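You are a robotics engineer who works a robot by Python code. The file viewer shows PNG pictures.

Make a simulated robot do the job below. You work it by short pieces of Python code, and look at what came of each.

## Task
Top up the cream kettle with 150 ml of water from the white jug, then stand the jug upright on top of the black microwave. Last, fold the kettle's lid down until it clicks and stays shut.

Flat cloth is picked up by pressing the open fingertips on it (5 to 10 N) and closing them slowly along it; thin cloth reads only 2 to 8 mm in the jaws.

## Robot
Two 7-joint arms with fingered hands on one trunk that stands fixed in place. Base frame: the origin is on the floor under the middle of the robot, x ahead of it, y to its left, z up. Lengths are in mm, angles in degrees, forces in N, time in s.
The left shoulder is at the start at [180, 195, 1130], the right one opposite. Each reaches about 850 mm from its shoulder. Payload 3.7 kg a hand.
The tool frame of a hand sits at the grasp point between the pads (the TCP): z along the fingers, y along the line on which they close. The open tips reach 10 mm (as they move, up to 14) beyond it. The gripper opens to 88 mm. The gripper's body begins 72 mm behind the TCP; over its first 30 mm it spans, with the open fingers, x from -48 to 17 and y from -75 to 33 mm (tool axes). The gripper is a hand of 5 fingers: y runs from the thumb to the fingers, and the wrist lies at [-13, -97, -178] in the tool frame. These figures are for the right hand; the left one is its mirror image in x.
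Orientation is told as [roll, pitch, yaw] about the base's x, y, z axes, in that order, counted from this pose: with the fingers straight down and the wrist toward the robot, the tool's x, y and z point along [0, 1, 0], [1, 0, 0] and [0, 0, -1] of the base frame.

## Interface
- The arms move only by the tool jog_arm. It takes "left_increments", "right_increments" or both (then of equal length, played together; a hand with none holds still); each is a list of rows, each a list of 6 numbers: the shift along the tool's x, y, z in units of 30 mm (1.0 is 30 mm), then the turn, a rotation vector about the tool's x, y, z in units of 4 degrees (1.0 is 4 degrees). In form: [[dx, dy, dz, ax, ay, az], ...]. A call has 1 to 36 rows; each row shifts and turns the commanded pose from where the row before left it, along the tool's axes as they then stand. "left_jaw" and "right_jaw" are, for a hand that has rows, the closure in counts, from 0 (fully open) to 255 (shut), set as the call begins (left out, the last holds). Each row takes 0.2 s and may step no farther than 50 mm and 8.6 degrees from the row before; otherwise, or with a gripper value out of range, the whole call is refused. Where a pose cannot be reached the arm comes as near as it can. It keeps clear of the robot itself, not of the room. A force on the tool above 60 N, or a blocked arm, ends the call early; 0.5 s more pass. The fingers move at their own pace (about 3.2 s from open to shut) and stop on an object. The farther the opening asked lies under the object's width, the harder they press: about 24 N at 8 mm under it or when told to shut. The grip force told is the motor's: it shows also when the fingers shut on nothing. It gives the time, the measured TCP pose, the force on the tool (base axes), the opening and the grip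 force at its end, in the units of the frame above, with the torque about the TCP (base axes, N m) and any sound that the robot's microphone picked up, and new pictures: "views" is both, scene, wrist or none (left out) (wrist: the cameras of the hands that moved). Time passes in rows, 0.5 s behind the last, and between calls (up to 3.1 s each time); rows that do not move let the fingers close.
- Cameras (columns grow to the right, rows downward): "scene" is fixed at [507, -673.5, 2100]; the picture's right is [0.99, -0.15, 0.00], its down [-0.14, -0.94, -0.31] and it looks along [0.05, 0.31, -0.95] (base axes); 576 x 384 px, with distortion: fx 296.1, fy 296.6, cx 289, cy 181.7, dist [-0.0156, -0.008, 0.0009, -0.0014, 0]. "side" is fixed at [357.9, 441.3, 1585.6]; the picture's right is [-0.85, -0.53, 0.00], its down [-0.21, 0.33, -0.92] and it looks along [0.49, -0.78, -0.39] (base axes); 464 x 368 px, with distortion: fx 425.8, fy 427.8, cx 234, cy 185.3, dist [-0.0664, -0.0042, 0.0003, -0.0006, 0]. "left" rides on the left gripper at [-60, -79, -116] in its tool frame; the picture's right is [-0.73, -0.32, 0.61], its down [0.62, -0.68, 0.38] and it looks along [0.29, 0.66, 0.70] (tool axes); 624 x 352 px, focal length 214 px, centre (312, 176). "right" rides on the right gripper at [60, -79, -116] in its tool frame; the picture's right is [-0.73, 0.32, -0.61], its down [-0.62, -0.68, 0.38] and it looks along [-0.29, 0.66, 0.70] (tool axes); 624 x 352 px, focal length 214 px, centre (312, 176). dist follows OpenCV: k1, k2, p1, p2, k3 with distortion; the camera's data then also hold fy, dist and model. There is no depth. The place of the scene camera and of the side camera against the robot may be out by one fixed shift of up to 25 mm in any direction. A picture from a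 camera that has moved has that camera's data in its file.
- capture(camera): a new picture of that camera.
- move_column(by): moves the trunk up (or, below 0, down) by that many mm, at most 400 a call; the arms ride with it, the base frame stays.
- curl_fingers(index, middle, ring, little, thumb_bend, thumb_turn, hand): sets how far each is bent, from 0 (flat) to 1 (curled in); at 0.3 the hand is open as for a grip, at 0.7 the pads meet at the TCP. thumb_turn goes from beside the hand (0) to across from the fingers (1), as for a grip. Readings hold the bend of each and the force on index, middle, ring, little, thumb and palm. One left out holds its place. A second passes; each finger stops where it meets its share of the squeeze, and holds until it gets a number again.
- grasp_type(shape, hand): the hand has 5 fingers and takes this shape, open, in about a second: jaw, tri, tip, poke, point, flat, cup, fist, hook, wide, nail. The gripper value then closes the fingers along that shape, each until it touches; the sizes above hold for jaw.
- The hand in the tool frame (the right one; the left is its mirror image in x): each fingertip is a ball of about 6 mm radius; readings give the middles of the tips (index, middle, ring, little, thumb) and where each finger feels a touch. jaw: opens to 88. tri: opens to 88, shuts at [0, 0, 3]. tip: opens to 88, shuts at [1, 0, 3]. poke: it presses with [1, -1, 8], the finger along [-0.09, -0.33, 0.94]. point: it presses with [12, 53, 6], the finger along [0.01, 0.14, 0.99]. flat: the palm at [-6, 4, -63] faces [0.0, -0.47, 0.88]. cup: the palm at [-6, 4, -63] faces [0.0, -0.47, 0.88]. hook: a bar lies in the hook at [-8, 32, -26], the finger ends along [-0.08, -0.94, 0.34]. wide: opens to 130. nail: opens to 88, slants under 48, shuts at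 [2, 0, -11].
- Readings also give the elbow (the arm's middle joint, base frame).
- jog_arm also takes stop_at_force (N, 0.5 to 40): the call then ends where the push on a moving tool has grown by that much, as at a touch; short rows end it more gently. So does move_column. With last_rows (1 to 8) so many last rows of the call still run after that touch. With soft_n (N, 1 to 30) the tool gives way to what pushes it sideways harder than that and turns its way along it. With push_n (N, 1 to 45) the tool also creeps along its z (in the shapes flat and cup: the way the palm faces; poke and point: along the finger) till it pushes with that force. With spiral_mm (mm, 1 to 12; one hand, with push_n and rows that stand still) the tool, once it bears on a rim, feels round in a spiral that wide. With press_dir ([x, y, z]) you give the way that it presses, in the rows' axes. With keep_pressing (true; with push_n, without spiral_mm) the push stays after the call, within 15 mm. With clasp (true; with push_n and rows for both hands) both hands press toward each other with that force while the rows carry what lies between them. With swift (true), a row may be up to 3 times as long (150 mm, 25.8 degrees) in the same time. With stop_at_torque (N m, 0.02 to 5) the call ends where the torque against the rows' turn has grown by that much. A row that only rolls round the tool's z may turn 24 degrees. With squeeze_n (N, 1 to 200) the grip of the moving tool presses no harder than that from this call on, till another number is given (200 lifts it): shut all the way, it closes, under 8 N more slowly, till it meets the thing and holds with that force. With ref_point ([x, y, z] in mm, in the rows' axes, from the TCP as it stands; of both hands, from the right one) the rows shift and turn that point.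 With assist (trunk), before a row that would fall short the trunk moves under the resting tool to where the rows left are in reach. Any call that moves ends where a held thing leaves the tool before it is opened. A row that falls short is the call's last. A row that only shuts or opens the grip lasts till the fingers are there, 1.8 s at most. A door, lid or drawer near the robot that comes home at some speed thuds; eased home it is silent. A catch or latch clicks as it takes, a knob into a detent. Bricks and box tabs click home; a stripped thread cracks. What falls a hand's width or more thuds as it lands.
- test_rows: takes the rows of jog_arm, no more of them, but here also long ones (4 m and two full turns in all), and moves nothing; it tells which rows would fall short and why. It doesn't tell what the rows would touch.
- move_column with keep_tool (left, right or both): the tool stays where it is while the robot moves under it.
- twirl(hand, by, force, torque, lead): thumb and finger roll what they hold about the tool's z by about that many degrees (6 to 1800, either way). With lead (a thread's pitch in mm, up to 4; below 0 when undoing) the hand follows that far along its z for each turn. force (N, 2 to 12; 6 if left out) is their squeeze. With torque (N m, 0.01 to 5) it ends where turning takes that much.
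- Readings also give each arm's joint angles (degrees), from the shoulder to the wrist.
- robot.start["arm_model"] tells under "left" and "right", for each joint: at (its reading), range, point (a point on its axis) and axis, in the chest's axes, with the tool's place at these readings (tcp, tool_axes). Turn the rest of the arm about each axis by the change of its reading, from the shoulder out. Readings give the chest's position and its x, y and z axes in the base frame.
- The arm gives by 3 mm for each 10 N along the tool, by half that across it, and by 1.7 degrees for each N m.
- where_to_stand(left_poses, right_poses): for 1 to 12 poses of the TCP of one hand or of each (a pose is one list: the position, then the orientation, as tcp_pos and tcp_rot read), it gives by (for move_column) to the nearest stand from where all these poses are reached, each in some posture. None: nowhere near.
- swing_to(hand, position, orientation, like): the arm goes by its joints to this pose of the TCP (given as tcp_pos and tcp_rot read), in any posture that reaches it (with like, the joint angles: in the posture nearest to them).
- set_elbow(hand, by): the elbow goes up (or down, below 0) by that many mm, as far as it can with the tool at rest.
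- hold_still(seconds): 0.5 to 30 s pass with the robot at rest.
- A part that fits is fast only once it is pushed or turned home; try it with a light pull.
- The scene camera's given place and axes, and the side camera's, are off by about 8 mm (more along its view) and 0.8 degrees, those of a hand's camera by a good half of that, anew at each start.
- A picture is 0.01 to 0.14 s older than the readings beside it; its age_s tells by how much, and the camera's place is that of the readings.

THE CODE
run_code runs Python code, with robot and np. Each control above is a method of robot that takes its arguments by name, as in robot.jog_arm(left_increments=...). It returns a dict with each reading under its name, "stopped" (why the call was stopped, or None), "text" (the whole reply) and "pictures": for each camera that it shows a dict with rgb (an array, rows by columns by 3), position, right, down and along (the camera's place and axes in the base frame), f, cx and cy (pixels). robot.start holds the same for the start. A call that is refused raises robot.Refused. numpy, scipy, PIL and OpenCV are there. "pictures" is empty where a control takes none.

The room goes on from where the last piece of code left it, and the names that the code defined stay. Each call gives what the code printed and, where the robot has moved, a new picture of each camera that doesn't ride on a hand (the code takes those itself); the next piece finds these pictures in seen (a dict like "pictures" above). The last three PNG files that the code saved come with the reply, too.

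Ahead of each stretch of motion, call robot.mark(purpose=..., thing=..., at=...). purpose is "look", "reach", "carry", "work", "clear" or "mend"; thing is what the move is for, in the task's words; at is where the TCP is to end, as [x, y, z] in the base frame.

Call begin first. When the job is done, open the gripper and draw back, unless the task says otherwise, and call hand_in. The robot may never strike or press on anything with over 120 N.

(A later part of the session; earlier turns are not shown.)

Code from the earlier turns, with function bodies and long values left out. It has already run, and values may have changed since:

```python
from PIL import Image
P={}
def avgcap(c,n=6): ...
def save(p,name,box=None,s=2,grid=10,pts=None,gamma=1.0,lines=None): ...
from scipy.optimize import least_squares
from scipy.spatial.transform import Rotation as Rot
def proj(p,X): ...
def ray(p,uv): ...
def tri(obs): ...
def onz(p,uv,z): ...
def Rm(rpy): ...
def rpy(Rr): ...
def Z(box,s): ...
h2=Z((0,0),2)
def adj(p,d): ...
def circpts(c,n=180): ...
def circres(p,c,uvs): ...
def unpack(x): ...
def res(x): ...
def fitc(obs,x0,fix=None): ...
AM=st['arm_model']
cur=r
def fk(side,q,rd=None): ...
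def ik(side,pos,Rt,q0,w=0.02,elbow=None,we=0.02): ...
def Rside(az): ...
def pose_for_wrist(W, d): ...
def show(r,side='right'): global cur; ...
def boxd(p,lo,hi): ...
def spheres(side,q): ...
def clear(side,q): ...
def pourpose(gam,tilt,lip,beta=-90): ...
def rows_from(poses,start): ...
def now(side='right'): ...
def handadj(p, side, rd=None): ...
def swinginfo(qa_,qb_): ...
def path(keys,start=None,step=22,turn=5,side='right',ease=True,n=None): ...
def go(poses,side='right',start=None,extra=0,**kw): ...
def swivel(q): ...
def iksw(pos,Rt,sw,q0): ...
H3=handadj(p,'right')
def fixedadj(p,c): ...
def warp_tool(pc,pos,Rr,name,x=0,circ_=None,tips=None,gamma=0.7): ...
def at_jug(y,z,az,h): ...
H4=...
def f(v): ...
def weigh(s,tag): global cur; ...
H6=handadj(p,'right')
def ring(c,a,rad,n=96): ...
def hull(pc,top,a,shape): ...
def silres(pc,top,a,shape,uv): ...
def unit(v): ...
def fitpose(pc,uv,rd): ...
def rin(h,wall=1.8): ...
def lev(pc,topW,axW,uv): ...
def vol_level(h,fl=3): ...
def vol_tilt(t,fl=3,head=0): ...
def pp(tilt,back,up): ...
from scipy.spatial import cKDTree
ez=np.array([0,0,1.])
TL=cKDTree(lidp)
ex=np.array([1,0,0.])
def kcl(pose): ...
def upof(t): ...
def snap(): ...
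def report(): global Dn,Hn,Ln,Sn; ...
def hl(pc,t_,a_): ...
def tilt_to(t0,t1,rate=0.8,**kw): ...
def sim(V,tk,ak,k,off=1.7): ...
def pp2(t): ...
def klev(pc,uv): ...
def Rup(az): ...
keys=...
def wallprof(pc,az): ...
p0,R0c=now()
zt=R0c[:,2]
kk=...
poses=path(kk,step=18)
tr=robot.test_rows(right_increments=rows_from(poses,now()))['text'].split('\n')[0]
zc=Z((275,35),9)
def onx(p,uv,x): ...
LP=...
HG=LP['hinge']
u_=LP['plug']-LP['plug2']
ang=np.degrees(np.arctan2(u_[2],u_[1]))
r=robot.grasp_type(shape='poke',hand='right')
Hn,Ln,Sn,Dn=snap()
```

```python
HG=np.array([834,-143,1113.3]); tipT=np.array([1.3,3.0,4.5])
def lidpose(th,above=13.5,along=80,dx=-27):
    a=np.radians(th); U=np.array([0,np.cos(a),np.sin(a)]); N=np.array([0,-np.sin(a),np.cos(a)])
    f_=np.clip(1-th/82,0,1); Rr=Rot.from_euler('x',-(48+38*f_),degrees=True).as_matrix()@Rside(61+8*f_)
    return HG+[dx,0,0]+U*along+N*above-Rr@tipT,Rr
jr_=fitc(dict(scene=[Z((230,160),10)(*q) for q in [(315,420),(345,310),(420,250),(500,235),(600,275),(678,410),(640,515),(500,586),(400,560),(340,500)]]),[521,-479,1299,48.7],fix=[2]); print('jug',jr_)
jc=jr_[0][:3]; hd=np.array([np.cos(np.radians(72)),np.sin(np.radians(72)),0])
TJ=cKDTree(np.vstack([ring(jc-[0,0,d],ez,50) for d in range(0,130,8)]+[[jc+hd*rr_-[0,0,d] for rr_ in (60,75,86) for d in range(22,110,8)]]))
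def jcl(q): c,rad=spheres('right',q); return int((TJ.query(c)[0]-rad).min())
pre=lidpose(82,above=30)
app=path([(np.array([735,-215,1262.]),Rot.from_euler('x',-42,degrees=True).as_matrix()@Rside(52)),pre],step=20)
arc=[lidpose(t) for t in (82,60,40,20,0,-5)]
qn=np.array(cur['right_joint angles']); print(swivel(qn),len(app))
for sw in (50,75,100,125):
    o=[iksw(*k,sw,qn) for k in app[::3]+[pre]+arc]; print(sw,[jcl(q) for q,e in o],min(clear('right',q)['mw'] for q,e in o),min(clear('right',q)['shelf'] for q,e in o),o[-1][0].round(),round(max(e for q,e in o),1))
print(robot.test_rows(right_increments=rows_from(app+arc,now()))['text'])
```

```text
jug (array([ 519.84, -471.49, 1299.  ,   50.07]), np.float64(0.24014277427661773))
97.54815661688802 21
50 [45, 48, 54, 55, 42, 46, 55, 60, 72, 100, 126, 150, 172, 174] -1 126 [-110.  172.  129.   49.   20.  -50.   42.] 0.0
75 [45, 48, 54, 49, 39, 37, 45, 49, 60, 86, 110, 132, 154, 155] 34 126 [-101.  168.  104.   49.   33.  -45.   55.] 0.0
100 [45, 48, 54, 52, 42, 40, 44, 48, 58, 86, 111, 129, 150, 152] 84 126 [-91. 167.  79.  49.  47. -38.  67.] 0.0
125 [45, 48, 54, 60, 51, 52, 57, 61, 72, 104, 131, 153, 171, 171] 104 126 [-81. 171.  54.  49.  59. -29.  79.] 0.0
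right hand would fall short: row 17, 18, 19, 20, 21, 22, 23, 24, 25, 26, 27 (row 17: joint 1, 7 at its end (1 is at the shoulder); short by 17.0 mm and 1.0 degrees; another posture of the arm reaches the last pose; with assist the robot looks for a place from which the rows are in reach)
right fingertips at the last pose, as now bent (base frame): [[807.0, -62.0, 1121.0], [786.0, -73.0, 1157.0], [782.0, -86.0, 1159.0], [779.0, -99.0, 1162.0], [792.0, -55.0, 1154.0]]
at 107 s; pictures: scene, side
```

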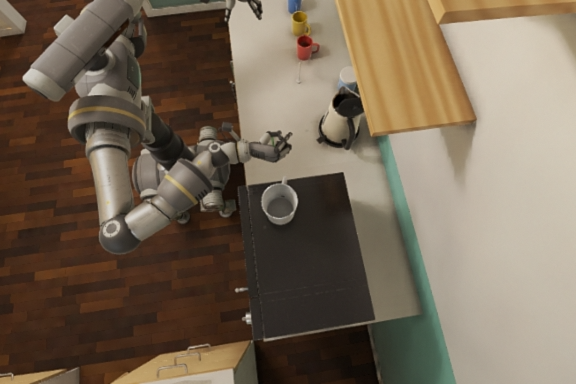

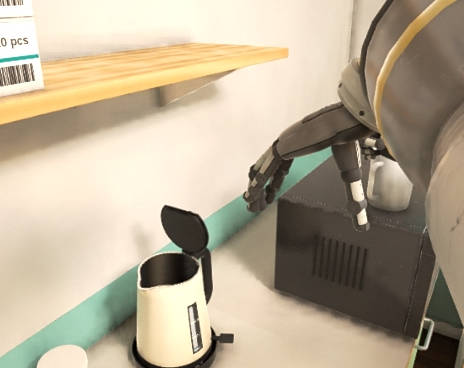

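```python
def follow(q,poses,W=np.ones(7)):
    rg=np.array(AM['right']['range']); out=[]
    for p,Rr in poses:
        q0=np.clip(q,rg[:,0]+.01,rg[:,1]-.01)
        def f(x):
            pp_,Rq,J=fk('right',x); return np.concatenate([pp_-p,np.degrees(Rot.from_matrix(Rq@Rr.T).as_rotvec())*5,(x-q0)*0.05*W])
        s=least_squares(f,q0,bounds=(rg[:,0],rg[:,1])); q=s.x; out.append((q,np.linalg.norm(s.fun[:6])))
    return out
q0=np.array([-15.4,53.1,27.2,119.4,4.8,-32.5,139.3]); s0=fk('right',q0)[:2]
o=follow(q0,path(kk,start=s0,step=18)); print('last',[q.round().tolist() for q,e in o[::6]],qn)
q0=np.array([61.0,10.9,-28.6,63.4,47.6,-62.5,128.3]); o=follow(q0,path(keys,start=fk('right',q0)[:2],n=36,step=24,turn=6)); print('carry',o[-1][0].round(),[-15.5,55.1,28.1,120.3,6.0,-34.1,140.1])
mid=(np.array([735,-215,1262.]),Rot.from_euler('x',-42,degrees=True).as_matrix()@Rside(52))
for w in ([490,-345,1365],[510,-300,1349],[520,-250,1300],[540,-250,1250],[560,-230,1280],[500,-250,1250],[600,-230,1250]):
  for az,ro in ((36,-15),(45,0),(55,-10)):
    sq=[(np.array(w,float),Rot.from_euler('x',ro,degrees=True).as_matrix()@Rside(az)),(np.array([620,-215,1265.]),Rot.from_euler('x',-20,degrees=True).as_matrix()@Rside(45)),mid,pre]+arc
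    print(w,az,robot.test_rows(right_increments=rows_from(sq,now()))['text'].split('\n')[0][:150])
print(cur['left_joint angles'])
```

```text
last [[-18.0, 53.0, 29.0, 120.0, 6.0, -32.0, 139.0], [-28.0, 57.0, 45.0, 125.0, 17.0, -35.0, 137.0], [-27.0, 70.0, 50.0, 129.0, 28.0, -46.0, 141.0], [-26.0, 86.0, 38.0, 130.0, 14.0, -44.0, 156.0], [-40.0, 101.0, 42.0, 127.0, 2.0, -45.0, 172.0]] [-38.9 101.5  40.7 126.3   1.9 -44.8 172.6]
carry [-13.  53.  28. 120.  10. -35. 134.] [-15.5, 55.1, 28.1, 120.3, 6.0, -34.1, 140.1]
[490, -345, 1365] 36 right hand would fall short: row 2, 3, 4, 5, 6, 7, 8, 9, 10 (row 2: joint 1, 7 at its end (1 is at the shoulder); short by 54.0 mm and 3.0 degrees; an
[490, -345, 1365] 45 right hand would fall short: row 2, 3, 4, 5, 6, 7, 8, 9, 10 (row 2: joint 1, 7 at its end (1 is at the shoulder); short by 96.0 mm and 9.0 degrees; an
[490, -345, 1365] 55 right hand would fall short: row 2, 3, 4, 5, 6, 7, 8, 9, 10 (row 2: joint 1, 7 at its end (1 is at the shoulder); short by 54.0 mm and 4.0 degrees; an
[510, -300, 1349] 36 right hand would fall short: row 2, 3, 4, 5, 6, 7, 8, 9, 10 (row 2: joint 1, 7 at its end (1 is at the shoulder); short by 59.0 mm and 4.0 degrees; an
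[510, -300, 1349] 45 right hand would fall short: row 2, 3, 4, 5, 6, 7, 8, 9, 10 (row 2: joint 1, 7 at its end (1 is at the shoulder); short by 123.0 mm and 15.0 degrees; 
[510, -300, 1349] 55 right hand would fall short: row 2, 3, 4, 5, 6, 7, 8, 9, 10 (row 2: joint 1, 7 at its end (1 is at the shoulder); short by 53.0 mm and 5.0 degrees; an
[520, -250, 1300] 36 right hand would fall short: row 2, 3, 4, 5, 6, 7, 8, 9, 10 (row 2: joint 1, 7 at its end (1 is at the shoulder); short by 102.0 mm and 9.0 degrees; a
[520, -250, 1300] 45 right hand would fall short: row 1, 2, 3, 4, 5, 6, 7, 8, 9, 10 (row 1: joint 1, 7 at its end (1 is at the shoulder); short by 50.0 mm and 10.0 degrees
[520, -250, 1300] 55 right hand would fall short: row 2, 3, 4, 5, 6, 7, 8, 9, 10 (row 2: joint 1, 7 at its end (1 is at the shoulder); short by 88.0 mm and 11.0 degrees; a
[540, -250, 1250] 36 right hand would fall short: row 1, 2, 3, 4, 5, 6, 7, 8, 9, 10 (row 1: joint 1, 7 at its end (1 is at the shoulder); short by 67.0 mm and 0.0 degrees;
[540, -250, 1250] 45 right hand would fall short: row 1, 2, 3, 4, 5, 6, 7, 8, 9, 10 (row 1: joint 1, 7 at its end (1 is at the shoulder); short by 87.0 mm and 13.0 degrees
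[540, -250, 1250] 55 right hand would fall short: row 1, 2, 3, 4, 5, 6, 7, 8, 9, 10 (row 1: joint 1, 7 at its end (1 is at the shoulder); short by 59.0 mm and 10.0 degrees
[560, -230, 1280] 36 right hand would fall short: row 1, 2, 3, 4, 5, 6, 7, 8, 9, 10 (row 1: joint 1, 7 at its end (1 is at the shoulder); short by 49.0 mm and 0.0 degrees;
[560, -230, 1280] 45 right hand would fall short: row 1, 2, 3, 4, 5, 6, 7, 8, 9, 10 (row 1: joint 1, 7 at its end (1 is at the shoulder); short by 73.0 mm and 13.0 degrees
[560, -230, 1280] 55 right hand would fall short: row 1, 2, 3, 4, 5, 6, 7, 8, 9, 10 (row 1: joint 1, 7 at its end (1 is at the shoulder); short by 44.0 mm and 9.0 degrees;
[500, -250, 1250] 36 right hand would fall short: row 1, 2, 3, 4, 5, 6, 7, 8, 9, 10 (row 1: joint 1, 7 at its end (1 is at the shoulder); short by 57.0 mm and 1.0 degrees;
[500, -250, 1250] 45 right hand would fall short: row 1, 2, 3, 4, 5, 6, 7, 8, 9, 10 (row 1: joint 1, 7 at its end (1 is at the shoulder); short by 95.0 mm and 13.0 degrees
[500, -250, 1250] 55 right hand would fall short: row 1, 2, 3, 4, 5, 6, 7, 8, 9, 10 (row 1: joint 1, 7 at its end (1 is at the shoulder); short by 54.0 mm and 8.0 degrees;
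[600, -230, 1250] 36 right hand would fall short: row 1, 2, 3, 4, 5, 6, 7, 8, 9, 10 (row 1: joint 1, 7 at its end (1 is at the shoulder); short by 84.0 mm and 0.0 degrees;
[600, -230, 1250] 45 right hand would fall short: row 1, 2, 3, 4, 5, 6, 7, 8, 9, 10 (row 1: joint 1, 7 at its end (1 is at the shoulder); short by 98.0 mm and 14.0 degrees
[600, -230, 1250] 55 right hand would fall short: row 1, 2, 3, 4, 5, 6, 7, 8, 9, 10 (row 1: joint 1, 7 at its end (1 is at the shoulder); short by 81.0 mm and 13.0 degrees
[129.1, 37.3, -90.7, 105.5, 90.7, -89.7, 68.2]
at 107 s; pictures: scene, side
```

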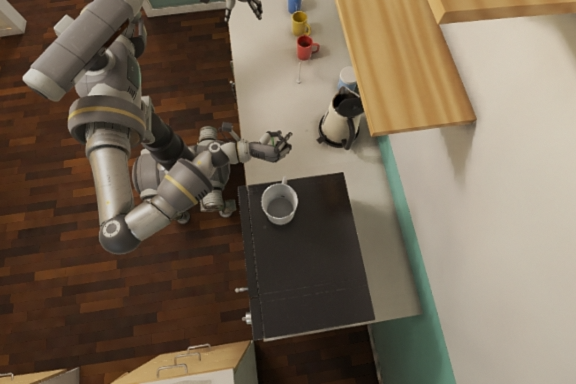

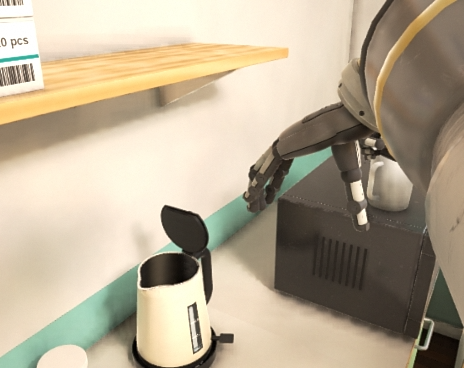

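```python
HANDP=[([1,3,4],8),([5,-20,-22],9),([3,-38,-43],11),([-9,28,-17],10),([-35,22,-28],10),([5,20,-70],16),([-33,20,-70],16),([-10,-15,-90],32),([-13,-50,-115],42),([-13,-70,-142],42),([65,-90,-128],25)]
def lower(q,p,Rr,by):
    rg=np.array(AM['right']['range']); z0=fk('right',q)[2][3][2]; mn=0
    for zt_ in np.linspace(z0,z0+by,20)[1:]:
        q0=np.clip(q,rg[:,0]+.01,rg[:,1]-.01)
        def f(x):
            pp_,Rq,J=fk('right',x); return np.concatenate([pp_-p,np.degrees(Rot.from_matrix(Rq@Rr.T).as_rotvec())*5,(x-q0)*0.02,[(J[3][2]-zt_)*0.1]])
        q=least_squares(f,q0,bounds=(rg[:,0],rg[:,1])).x; mn=min(mn,q[0])
    return q,mn
Rb=Rot.from_euler('x',-25,degrees=True).as_matrix()@Rside(42)
for w in ([515,-320,1360],[500,-330,1362],[490,-340,1365]):
    w=np.array(w,float); o=follow(qn,path([(w,Rb)],step=15)); qb=o[-1][0]
    print(w,qb.round(),min(jcl(q) for q,e in o),fk('right',qb)[2][3].round())
    for by in (-80,-130,-200,-280):
        ql,mn=lower(qb,w,Rb,by)
        sq=path([(np.array([610,-240,1320.]),Rot.from_euler('x',-32,degrees=True).as_matrix()@Rside(44)),mid,pre],start=(w,Rb),step=25)+arc
        o=follow(ql,sq)
        print('  ',by,round(mn),ql.round(),'err',round(max(e for q,e in o),1),'mw',min(clear('right',q)['mw'] for q,e in o),'jug',min(jcl(q) for q,e in o),'sw',round(swivel(o[-7][0])),o[-1][0].round())
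```

```text
[ 515. -320. 1360.] [-32.  84.  47. 132.  27. -37. 130.] 47 [  65. -529. 1296.]
   -80 -28 [  5.  70.  18. 132.  37. -46. 108.] err 0.0 mw 2 jug 39 sw 55 [ 75.  11. -65.  49.  27. -47.  49.]
   -130 -25 [ 13.  59.  17. 132.  41. -53.  96.] err 0.0 mw -4 jug 42 sw 48 [ 73.  10. -59.  49.  24. -49.  45.]
   -200 -22 [ 24.  39.  21. 132.  42. -69.  76.] err 0.0 mw 0 jug 48 sw 31 [ 68.   6. -44.  49.  15. -51.  37.]
   -280 -19 [ 34.  19.  28. 132.  38. -83.  58.] err 0.0 mw 37 jug 56 sw 11 [ 63.  -0. -26.  49.   4. -52.  27.]
[ 500. -330. 1362.] [-35.  80.  52. 133.  33. -37. 123.] 45 [  49. -528. 1279.]
   -80 -31 [  1.  67.  26. 133.  42. -47. 102.] err 0.0 mw 1 jug 40 sw 54 [ 75.  11. -64.  49.  27. -48.  48.]
   -130 -29 [ 11.  56.  23. 133.  45. -56.  90.] err 0.0 mw -6 jug 43 sw 45 [ 72.   9. -56.  49.  22. -49.  44.]
   -200 -27 [ 27.  31.  27. 133.  44. -77.  68.] err 0.0 mw 14 jug 52 sw 22 [ 66.   3. -36.  49.  10. -52.  33.]
   -280 -24 [ 33.  21.  30. 133.  41. -85.  59.] err 0.0 mw 36 jug 57 sw 12 [ 63.  -0. -27.  49.   5. -52.  27.]
[ 490. -340. 1365.] [-36.  77.  55. 133.  38. -36. 117.] 44 [  38. -526. 1268.]
   -80 -33 [ -2.  64.  31. 133.  46. -48.  97.] err 0.0 mw 0 jug 40 sw 53 [ 74.  11. -63.  49.  26. -48.  48.]
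   -130 -32 [ 10.  53.  28. 133.  48. -58.  86.] err 0.0 mw -6 jug 44 sw 43 [ 71.   9. -54.  49.  21. -49.  43.]
   -200 -29 [ 32.  24.  32. 133.  44. -85.  60.] err 0.0 mw 33 jug 56 sw 13 [ 64.   0. -28.  49.   5. -52.  28.]
   -280 -27 [ 32.  23.  33. 133.  44. -85.  59.] err 0.0 mw 35 jug 56 sw 12 [ 64.   0. -27.  49.   5. -52.  28.]
at 107 s; pictures: none, as the robot has not moved
```

```python
def lidpose(th,above=13.5,along=80,dx=-27):
    a=np.radians(th); U=np.array([0,np.cos(a),np.sin(a)]); N=np.array([0,-np.sin(a),np.cos(a)])
    f_=np.clip(1-th/82,0,1); Rr=Rot.from_euler('x',-(57+29*f_),degrees=True).as_matrix()@Rside(63+6*f_)
    return HG+[dx,0,0]+U*along+N*above-Rr@tipT,Rr
pre=lidpose(82,above=28); arc=[lidpose(t) for t in (82,60,40,20,0,-5)]
Rx=lambda a:Rot.from_euler('x',a,degrees=True).as_matrix()
fw=[(np.array([615,-220,1335.]),Rx(-38)@Rside(46)),(np.array([745,-180,1265.]),Rx(-52)@Rside(56)),pre]
w=np.array([515,-320,1360.]); qb=follow(qn,path([(w,Rb)],step=15))[-1][0]
for by in (-25,-45,-70,-240,-270):
    ql,mn=lower(qb,w,Rb,by); o=follow(ql,path(fw,start=(w,Rb),step=25)+arc)
    print(by,ql.round(),'err',round(max(e for q,e in o),1),'mw',[clear('right',q)['mw'] for q,e in o[8::2]],'jug',min(jcl(q) for q,e in o),'elbow',fk('right',o[-7][0])[2][3].round(),min(clear('right',q)['shelf'] for q,e in o))
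```

```text
-25 [-11.  80.  29. 132.  31. -39. 123.] err 132.3 mw [161, 162, 157, 151, 139, 130, 124, 150, 158, 153] jug 58 elbow [ 331. -360. 1412.] 124
-45 [ -3.  77.  23. 132.  33. -41. 117.] err 132.3 mw [163, 163, 158, 152, 139, 130, 124, 150, 158, 153] jug 58 elbow [ 331. -360. 1412.] 124
-70 [  3.  72.  19. 132.  36. -44. 111.] err 0.0 mw [61, 41, 26, 17, 14, 13, 17, 34, 71, 89] jug 58 elbow [ 348. -328. 1225.] 124
-240 [ 34.  19.  27. 132.  38. -83.  58.] err 0.0 mw [52, 50, 48, 51, 55, 57, 60, 81, 111, 125] jug 58 elbow [ 350. -253. 1171.] 124
-270 [ 34.  19.  28. 132.  38. -83.  58.] err 0.0 mw [53, 50, 48, 51, 55, 57, 60, 81, 111, 125] jug 58 elbow [ 350. -253. 1171.] 124
at 107 s; pictures: none, as the robot has not moved
```

```python
robot.mark(purpose='mend',thing="kettle's lid",at=w.tolist())
r=go(path([(w,Rb)],step=15))
if r['stopped'] is None:
    r=robot.set_elbow(hand='right',by=-215); show(r)
qn=np.array(cur['right_joint angles']); app=path(fw,step=22)
o=follow(qn,app+arc)
print(len(app),'err',round(max(e for q,e in o),1),'mw',[clear('right',q)['mw'] for q,e in o[::2]],'jug',min(jcl(q) for q,e in o))
print(robot.test_rows(right_increments=rows_from(app+arc,now()))['text'])
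```

```text
t 109.0 stopped None
  right_tcp_pos [514.2, -318.9, 1361.9]
  right_tcp_rot [72.6, -18.1, -45.3]
  right_force [-0.5, -0.3, 0.1]
  right_wrist_torque [-0.03, -0.01, -0.01]
  right_gripper_width 0.1
  right_grip_force 0.0
  right_shape poke
  right_bend [0.71, 0.93, 0.95, 0.96, 1.0, 1.0]
  right_finger forces [0.0, 0.0, 0.0, 0.1, 0.1, 0.0]
  right_fingertips [[1.4, -0.8, 1.6], [-7.5, -3.2, -39.6], [-20.3, -6.0, -47.0], [-30.6, -7.0, -51.8], [4.8, -3.0, -34.9]]
  right_joint angles [-28.2, 83.4, 43.6, 131.8, 28.5, -37.5, 128.1]
  right_elbow [65.1, -527.0, 1293.3]
  right joints allow a turn about the tool's z of [150.0, -360.0]
  chest position [35.3, -1.1, 1319.5]
  chest axes [[0.9998, 0.0, -0.0207], [0.0, 1.0, 0.0], [0.0207, 0.0, 0.9998]]
t 111.5 stopped None
  right_tcp_pos [514.0, -319.2, 1361.4]
  right_tcp_rot [72.6, -18.1, -45.3]
  right_force [-0.3, 0.2, -0.5]
  right_wrist_torque [-0.02, -0.02, 0.01]
  right_gripper_width 0.1
  right_grip_force 0.0
  right_shape poke
  right_bend [0.71, 0.93, 0.95, 0.96, 1.0, 1.0]
  right_finger forces [0.0, 0.1, 0.0, 0.0, 0.0, 0.0]
  right_fingertips [[2.0, 1.7, 2.0], [-7.5, -3.2, -39.6], [-20.3, -6.0, -47.0], [-30.6, -7.0, -51.8], [4.8, -3.0, -34.9]]
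  right_joint angles [28.1, 30.3, 23.4, 131.8, 40.8, -75.6, 68.7]
  right_elbow [209.9, -373.7, 1079.9]
  chest position [35.9, -0.9, 1319.4]
  chest axes [[0.9998, 0.0001, -0.019], [-0.0001, 1.0, 0.0003], [0.019, -0.0003, 0.9998]]
23 err 0.0 mw [81, 70, 59, 47, 38, 30, 23, 23, 27, 30, 34, 38, 60, 93, 109] jug 60
every row is in reach
right fingertips at the last pose, as now bent (base frame): [[805.0, -61.0, 1121.0], [787.0, -74.0, 1157.0], [781.0, -87.0, 1163.0], [778.0, -98.0, 1166.0], [788.0, -61.0, 1154.0]]
at 111 s; pictures: scene, side
```

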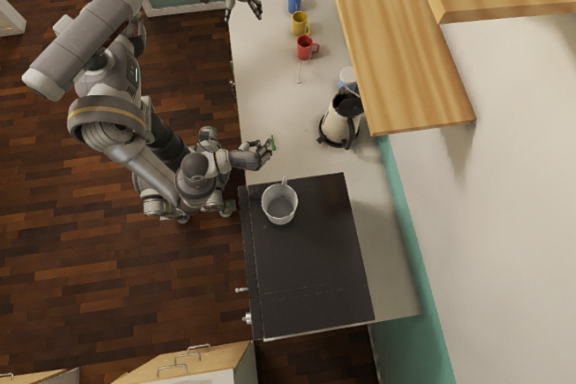

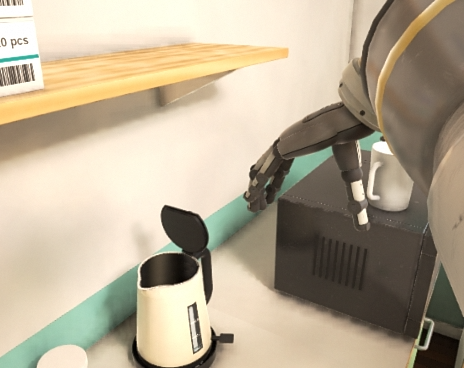

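```python
tipT=np.array([1.7,0.5,2.0]); pre=lidpose(82,above=27); arc=[lidpose(t) for t in (82,60,40,20,0,-5)]
fw=[(np.array([595,-195,1345.]),Rx(-40)@Rside(44)),(np.array([742,-162,1278.]),Rx(-54)@Rside(54)),pre]
app=path(fw,step=22); o=follow(qn,app+arc); cl=[clear('right',q)['mw'] for q,e in o]
ld=[int((TL.query(spheres('right',q)[0])[0]-spheres('right',q)[1]).min()) for q,e in o[:len(app)]]
tr=robot.test_rows(right_increments=rows_from(app+arc,now()))['text']; print(cl,ld[-8:],tr[:60])
if min(cl)>=28 and tr.startswith('every') and min(ld)>5:
    robot.mark(purpose='reach',thing="kettle's lid",at=pre[0].tolist())
    r=go(app); print(clear('right',np.array(cur['right_joint angles'])))
    Hn,Ln,Sn,Dn=snap(); save(Hn,'a.png',None,2,grid=50,gamma=0.7); save(Sn,'b.png',(290,70,380,150),11,grid=20,gamma=0.6); save(Ln,'c.png',(340,0,480,130),7,gamma=0.7)
```

```text
[82, 78, 74, 71, 66, 62, 59, 56, 54, 50, 45, 41, 38, 35, 33, 32, 31, 30, 29, 29, 30, 32, 33, 35, 37, 43, 59, 76, 93, 109, 110] [61, 46, 32, 21, 17, 15, 14, 13] every row is in reach
right fingertips at the last pose, as 
t 116.8 stopped None
  right_tcp_pos [805.7, -161.2, 1195.7]
  right_tcp_rot [35.9, -22.4, -15.4]
  right_force [-0.2, 0.3, 0.4]
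  right_wrist_torque [0.03, 0.02, 0.06]
  right_gripper_width 0.1
  right_grip_force 0.1
  right_shape poke
  right_bend [0.71, 0.93, 0.95, 0.96, 1.0, 1.0]
  right_finger forces [0.0, 0.0, 0.1, 0.0, 0.0, 0.1]
  right_fingertips [[2.0, 1.7, 2.0], [-7.5, -3.2, -39.6], [-20.3, -6.0, -47.0], [-30.6, -7.0, -51.8], [4.8, -3.0, -34.9]]
  right_joint angles [61.6, 16.3, -23.1, 59.6, 35.1, -45.6, 31.4]
  right_elbow [349.5, -276.3, 1185.8]
  right joints allow a turn about the tool's z of [70.0, -50.0]
  chest position [36.4, -0.7, 1319.4]
  chest axes [[0.9998, 0.0, -0.0194], [0.0, 1.0, 0.0], [0.0194, 0.0, 0.9998]]
{'mw': 37, 'counter': 222, 'shelf': 168}
at 117 s; pictures: scene, side, a.png, b.png, c.png
```

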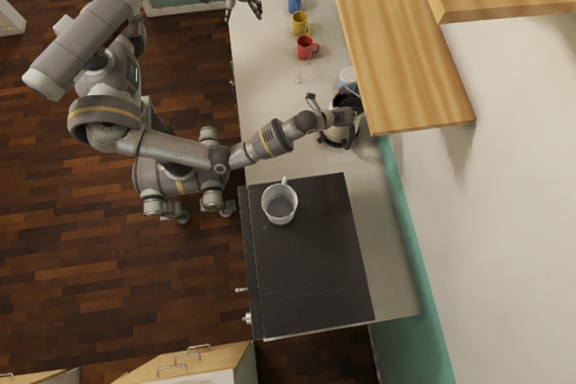

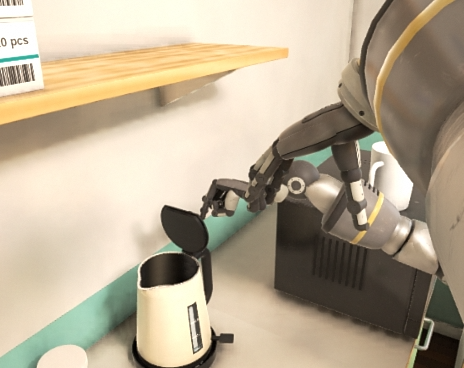

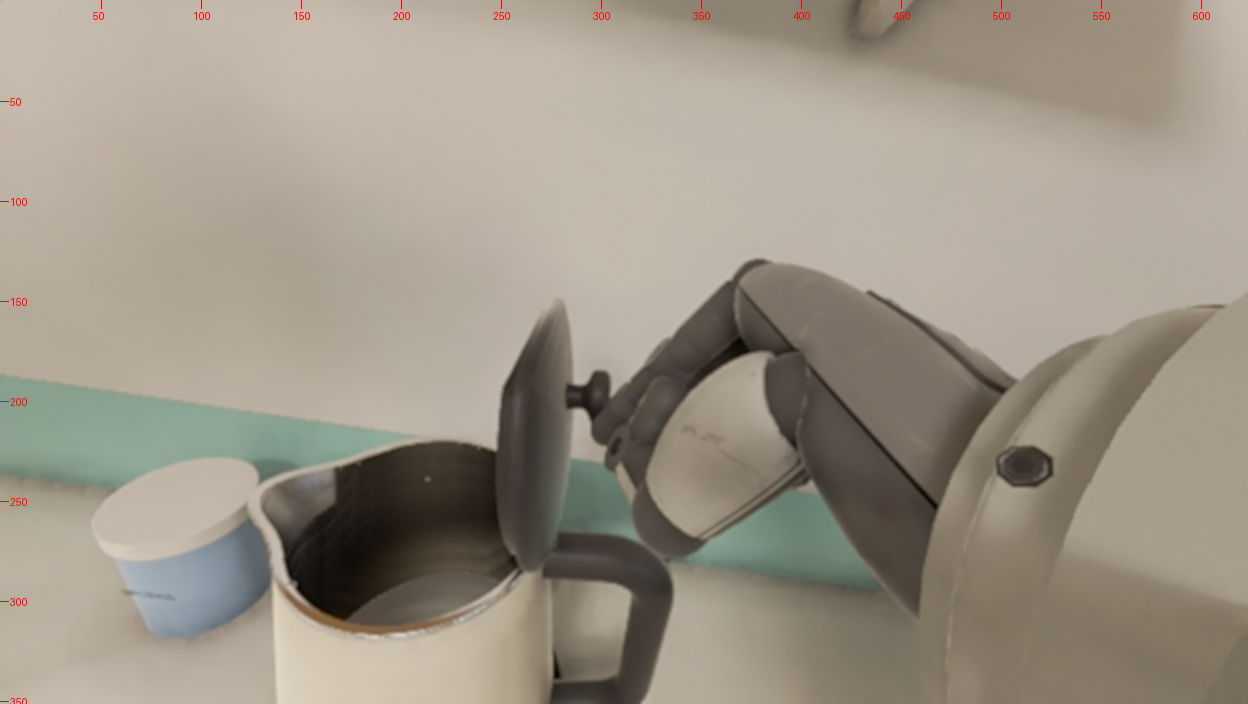

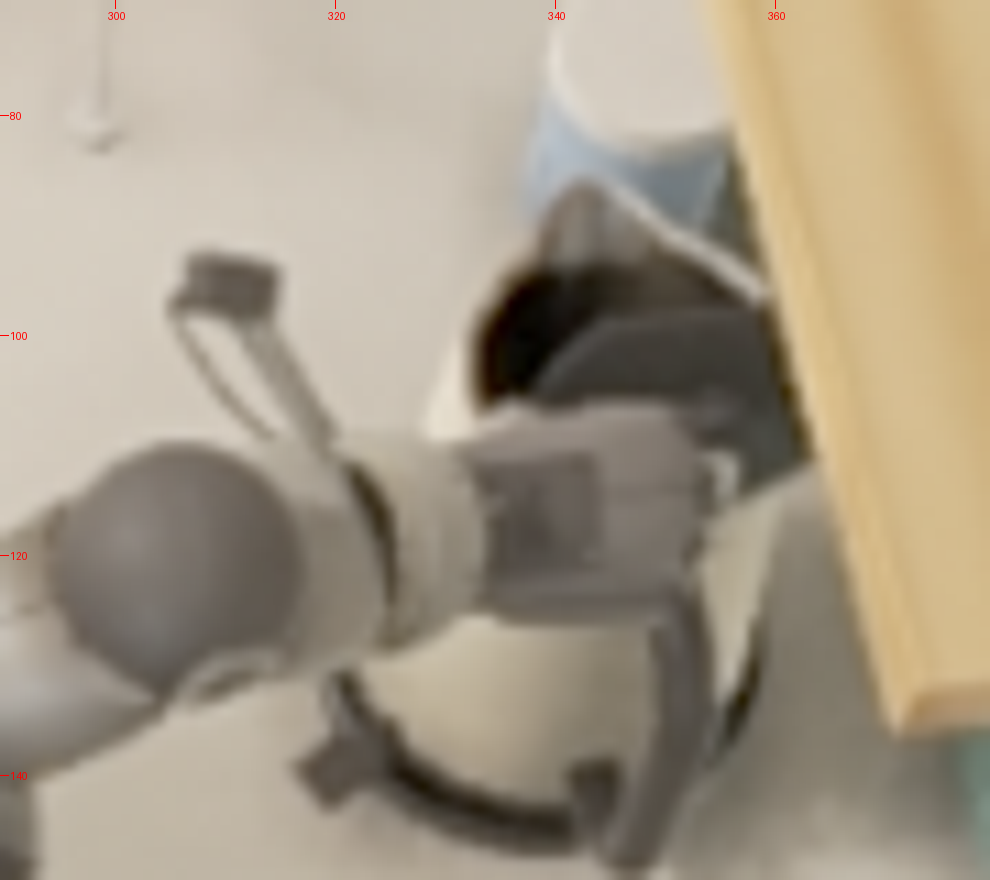

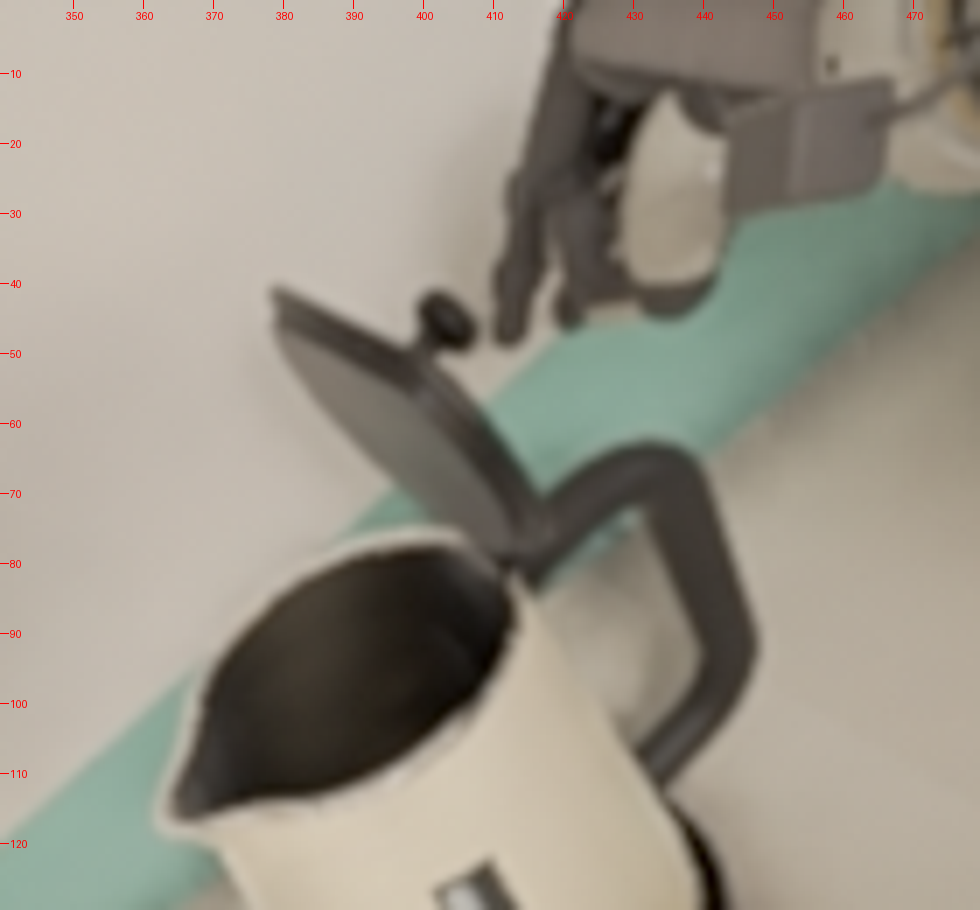

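```python
robot.mark(purpose='work',thing="kettle's lid",at=lidpose(0)[0].tolist())
poses=[lidpose(82,above=a) for a in (22.5,18,13.5)]+[lidpose(t) for t in np.linspace(82,6,23)[1:]]
r=go(poses,start=pre,stop_at_force=3.5); print([l for l in r['text'].split('\n') if not l.startswith(('left_','right_'))])
Hn,Ln,Sn,Dn=snap(); save(Hn,'a.png',None,2,grid=50,gamma=0.7); save(Dn,'b.png',(110,180,300,368),5,grid=20); save(Ln,'c.png',(340,30,480,170),7,gamma=0.7)
```

```text
t 122.3 stopped None
  right_tcp_pos [806.6, -67.2, 1136.8]
  right_tcp_rot [6.8, -21.6, -2.4]
  right_force [0.5, 0.1, -0.2]
  right_wrist_torque [-0.03, -0.01, 0.04]
  right_gripper_width 0.1
  right_grip_force 0.0
  right_shape poke
  right_bend [0.71, 0.93, 0.95, 0.96, 1.0, 1.0]
  right_finger forces [0.0, 0.1, 0.0, 0.1, 0.0, 0.0]
  right_fingertips [[1.8, 0.9, 2.8], [-7.5, -3.2, -39.6], [-20.3, -6.0, -47.0], [-30.6, -7.0, -51.8], [4.8, -3.0, -34.9]]
  right_joint angles [66.4, 4.7, -36.6, 49.9, 13.2, -51.0, 33.5]
  right_elbow [366.6, -204.3, 1201.5]
  right joints allow a turn about the tool's z of [40.0, -50.0]
  chest position [36.3, -0.6, 1319.4]
  chest axes [[0.9998, 0.0, -0.0194], [0.0, 1.0, 0.0], [0.0194, 0.0, 0.9998]]
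  heard click
['time_s: 122.3', "right joints allow a turn about the tool's z of: [40.0, -50.0]", 'trunk travel left (down, up): [-335.0, 80.0]', 'chest position: [36.3, -0.6, 1319.4]', 'chest axes: [[0.9998, 0.0, -0.0194], [0.0, 1.0, 0.0], [0.0194, 0.0, 0.9998]]', 'heard: click', 'stops so far: 1, the hardest at 67 N']
at 122 s; pictures: scene, side, a.png, b.png, c.png
```

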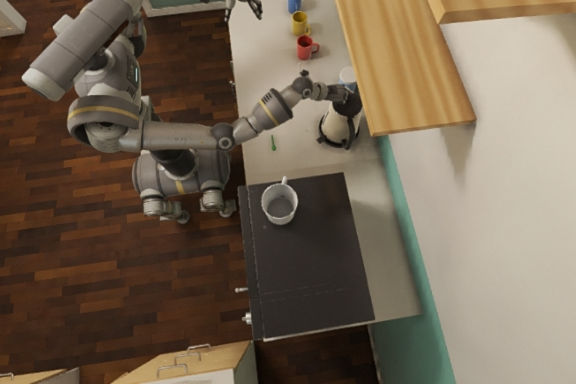

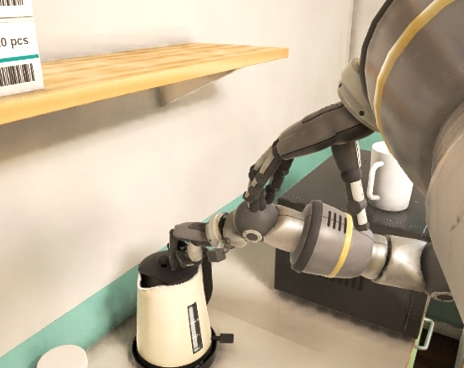

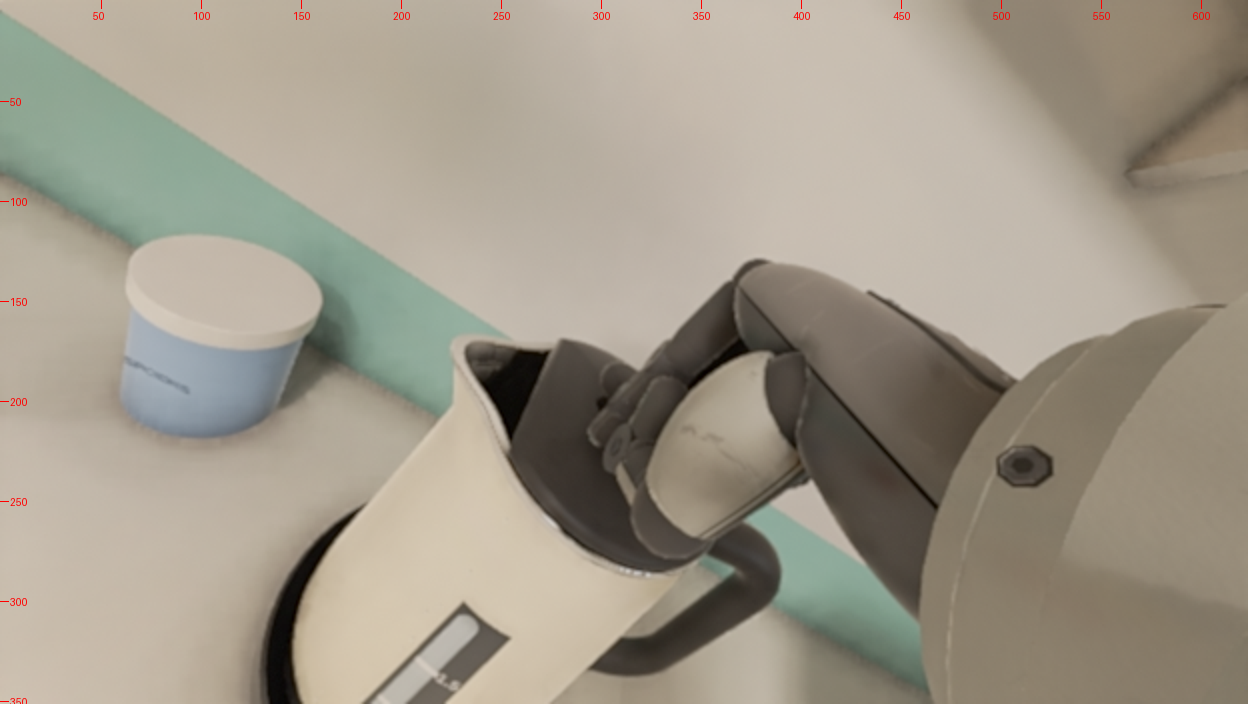

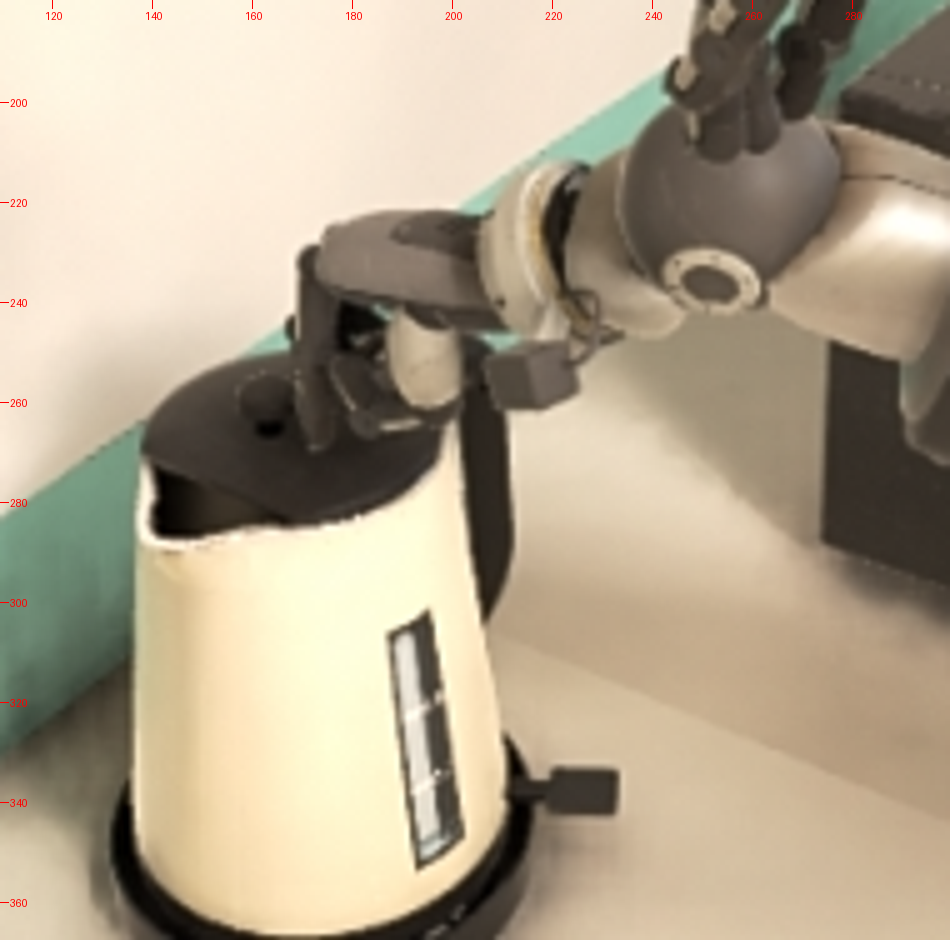

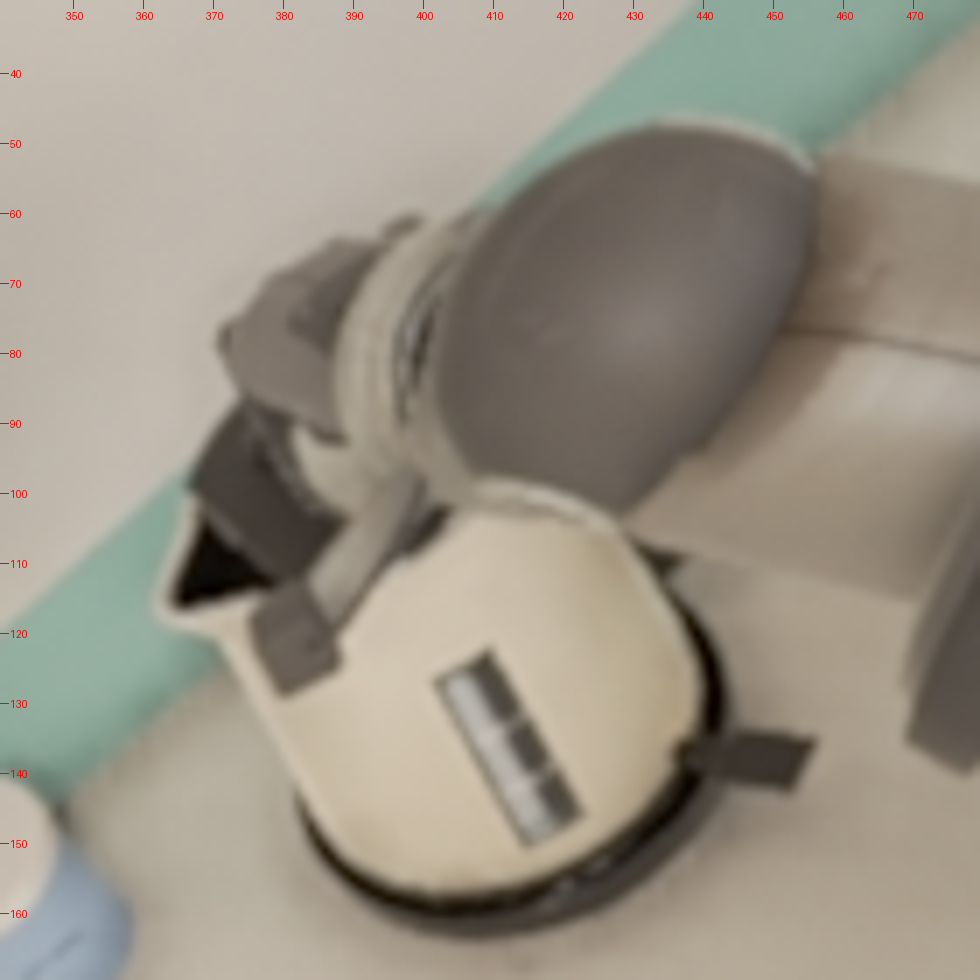

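```python
def lidring(th):
    a=np.radians(th); U=np.array([0,np.cos(a),np.sin(a)]); t=np.linspace(np.radians(40),np.radians(320),60)
    Q=HG+np.outer(58.5+57.5*np.cos(t),U)+np.outer(57.5*np.sin(t),ex); return np.vstack([Q,Q[:1]])
save(Hn,'a.png',(215,155,365,305),7,gamma=0.6)
save(Dn,'b.png',(130,235,215,300),12,gamma=0.7,lines=[proj(Dn,lidring(0))])
print(tri([(Hn,np.array(h2(511,455))),(Dn,np.array(Z((110,180),5)(290,527)))]),tri([(Hn,np.array(h2(560,339))),(Dn,np.array(Z((110,180),5)(142,452)))]))
```

```text
(array([ 802.9,  -42.7, 1107.7]), [[0.4, -0.5], [0.1, 0.2]]) (array([ 873.2,  -39.6, 1117.6]), [[-0.4, 0.3], [-0.1, -0.3]])
at 122 s; pictures: a.png, b.png
```

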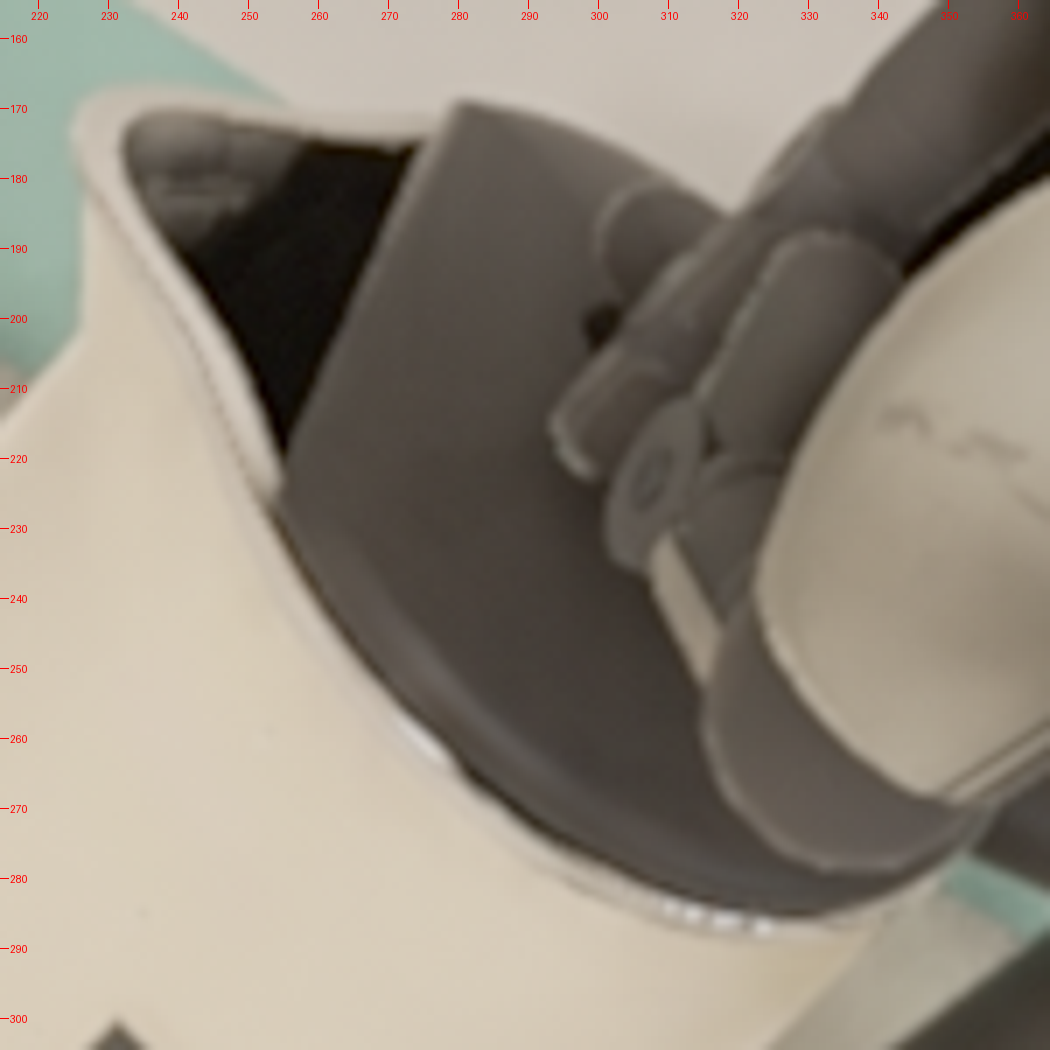

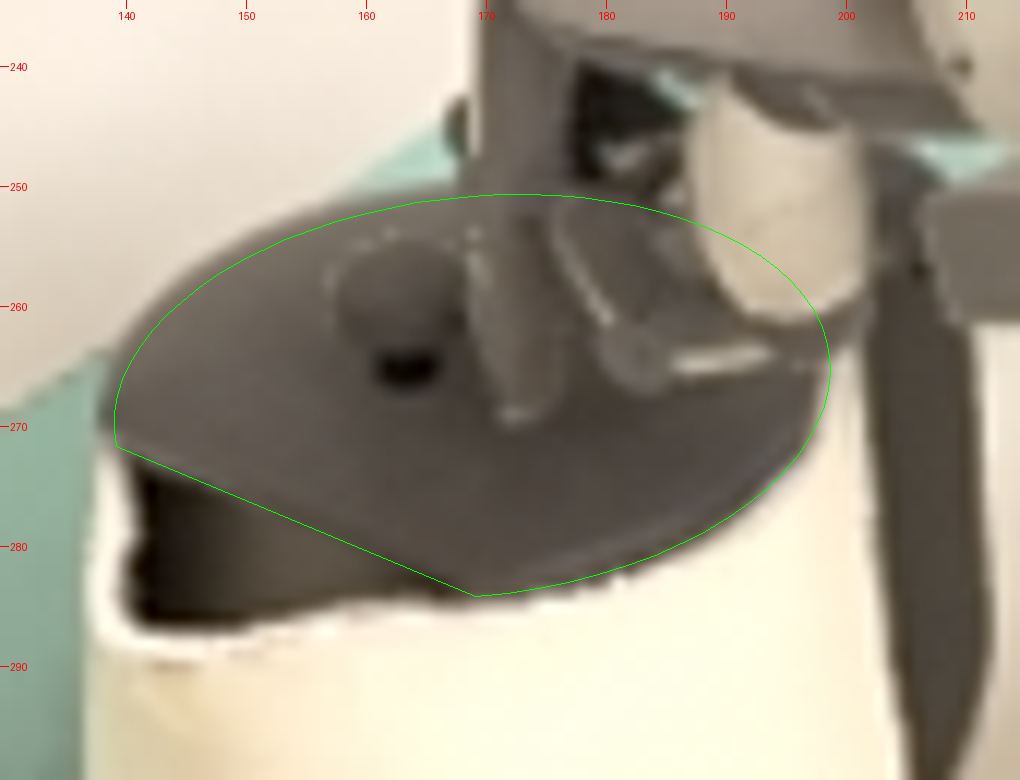

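```python
p0,R0c=now(); qn=np.array(cur['right_joint angles'])
kk=[(p0+[-12,0,40],R0c),(np.array([620,-95,1200.]),R0c)]
poses=path(kk,step=20); o=follow(qn,poses); cl=[clear('right',q)['mw'] for q,e in o]
tr=robot.test_rows(right_increments=rows_from(poses,now()))['text']; print(cl,tr[:80])
if min(cl)>30 and tr.startswith('every'):
    robot.mark(purpose='clear',thing="kettle's lid",at=kk[-1][0].tolist())
    r=go(poses)
    r=robot.grasp_type(shape='jaw',hand='right'); show(r)
    Hn,Ln,Sn,Dn=snap(); save(Hn,'a.png',None,2,grid=50,gamma=0.8); save(Dn,'b.png',(100,110,464,368),3,grid=50)
    save(Sn,'t1.png',(215,0,435,350),3,grid=50); save(P['scene'],'t2.png',(215,0,435,350),3,grid=50)
    Image.fromarray(np.hstack([np.array(Image.open('t2.png')),np.array(Image.open('t1.png'))])).save('c.png')
    for f_ in ('a.png','b.png'): Image.open(f_).copy().save(f_)
```

```text
[104, 102, 100, 96, 90, 82, 74, 66, 58, 52, 47, 44, 42, 42, 42] every row is in reach
right fingertips at the last pose, as now bent (base frame
t 125.7 stopped None
  right_tcp_pos [618.8, -94.4, 1202.0]
  right_tcp_rot [6.9, -21.6, -2.5]
  right_force [0.9, 0.7, 0.4]
  right_wrist_torque [-0.04, -0.02, 0.0]
  right_gripper_width 0.1
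  right_grip_force 0.0
  right_shape poke
  right_bend [0.71, 0.93, 0.95, 0.96, 1.0, 1.0]
  right_finger forces [0.0, 0.0, 0.1, 0.1, 0.0, 0.1]
  right_fingertips [[1.8, 0.9, 2.8], [-7.5, -3.2, -39.6], [-20.3, -6.0, -47.0], [-30.6, -7.0, -51.8], [4.8, -3.0, -34.9]]
  right_joint angles [50.6, 22.5, -34.3, 110.6, 15.2, -87.5, 43.8]
  right_elbow [310.6, -306.3, 1135.6]
  right joints allow a turn about the tool's z of [50.0, -220.0]
  chest position [36.2, -0.8, 1319.1]
  chest axes [[0.9998, 0.0, -0.0195], [0.0, 1.0, 0.0001], [0.0195, -0.0001, 0.9998]]
t 126.6 stopped None
  right_tcp_pos [619.3, -94.4, 1201.6]
  right_tcp_rot [6.8, -21.6, -2.4]
  right_force [-0.1, -0.4, 0.9]
  right_wrist_torque [0.01, 0.0, -0.01]
  right_gripper_width 79.0
  right_grip_force 0.0
  right_shape jaw
  right_bend [0.32, 0.35, 0.35, 0.42, 0.33, 0.98]
  right_finger forces [0.0, 0.0, 0.0, 0.0, 0.0, 0.1]
  right_fingertips [[5.0, 47.9, 2.5], [-9.3, 44.1, 3.5], [-22.6, 44.0, 2.3], [-37.3, 40.2, -12.1], [0.1, -47.6, 2.3]]
  right_joint angles [50.6, 22.5, -34.4, 110.4, 15.3, -87.5, 43.8]
  right_elbow [309.0, -306.2, 1134.2]
  chest position [36.4, -0.6, 1319.1]
  chest axes [[0.9998, 0.0, -0.0196], [0.0, 1.0, 0.0], [0.0196, 0.0, 0.9998]]
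at 127 s; pictures: scene, side, c.png, a.png, b.png
```

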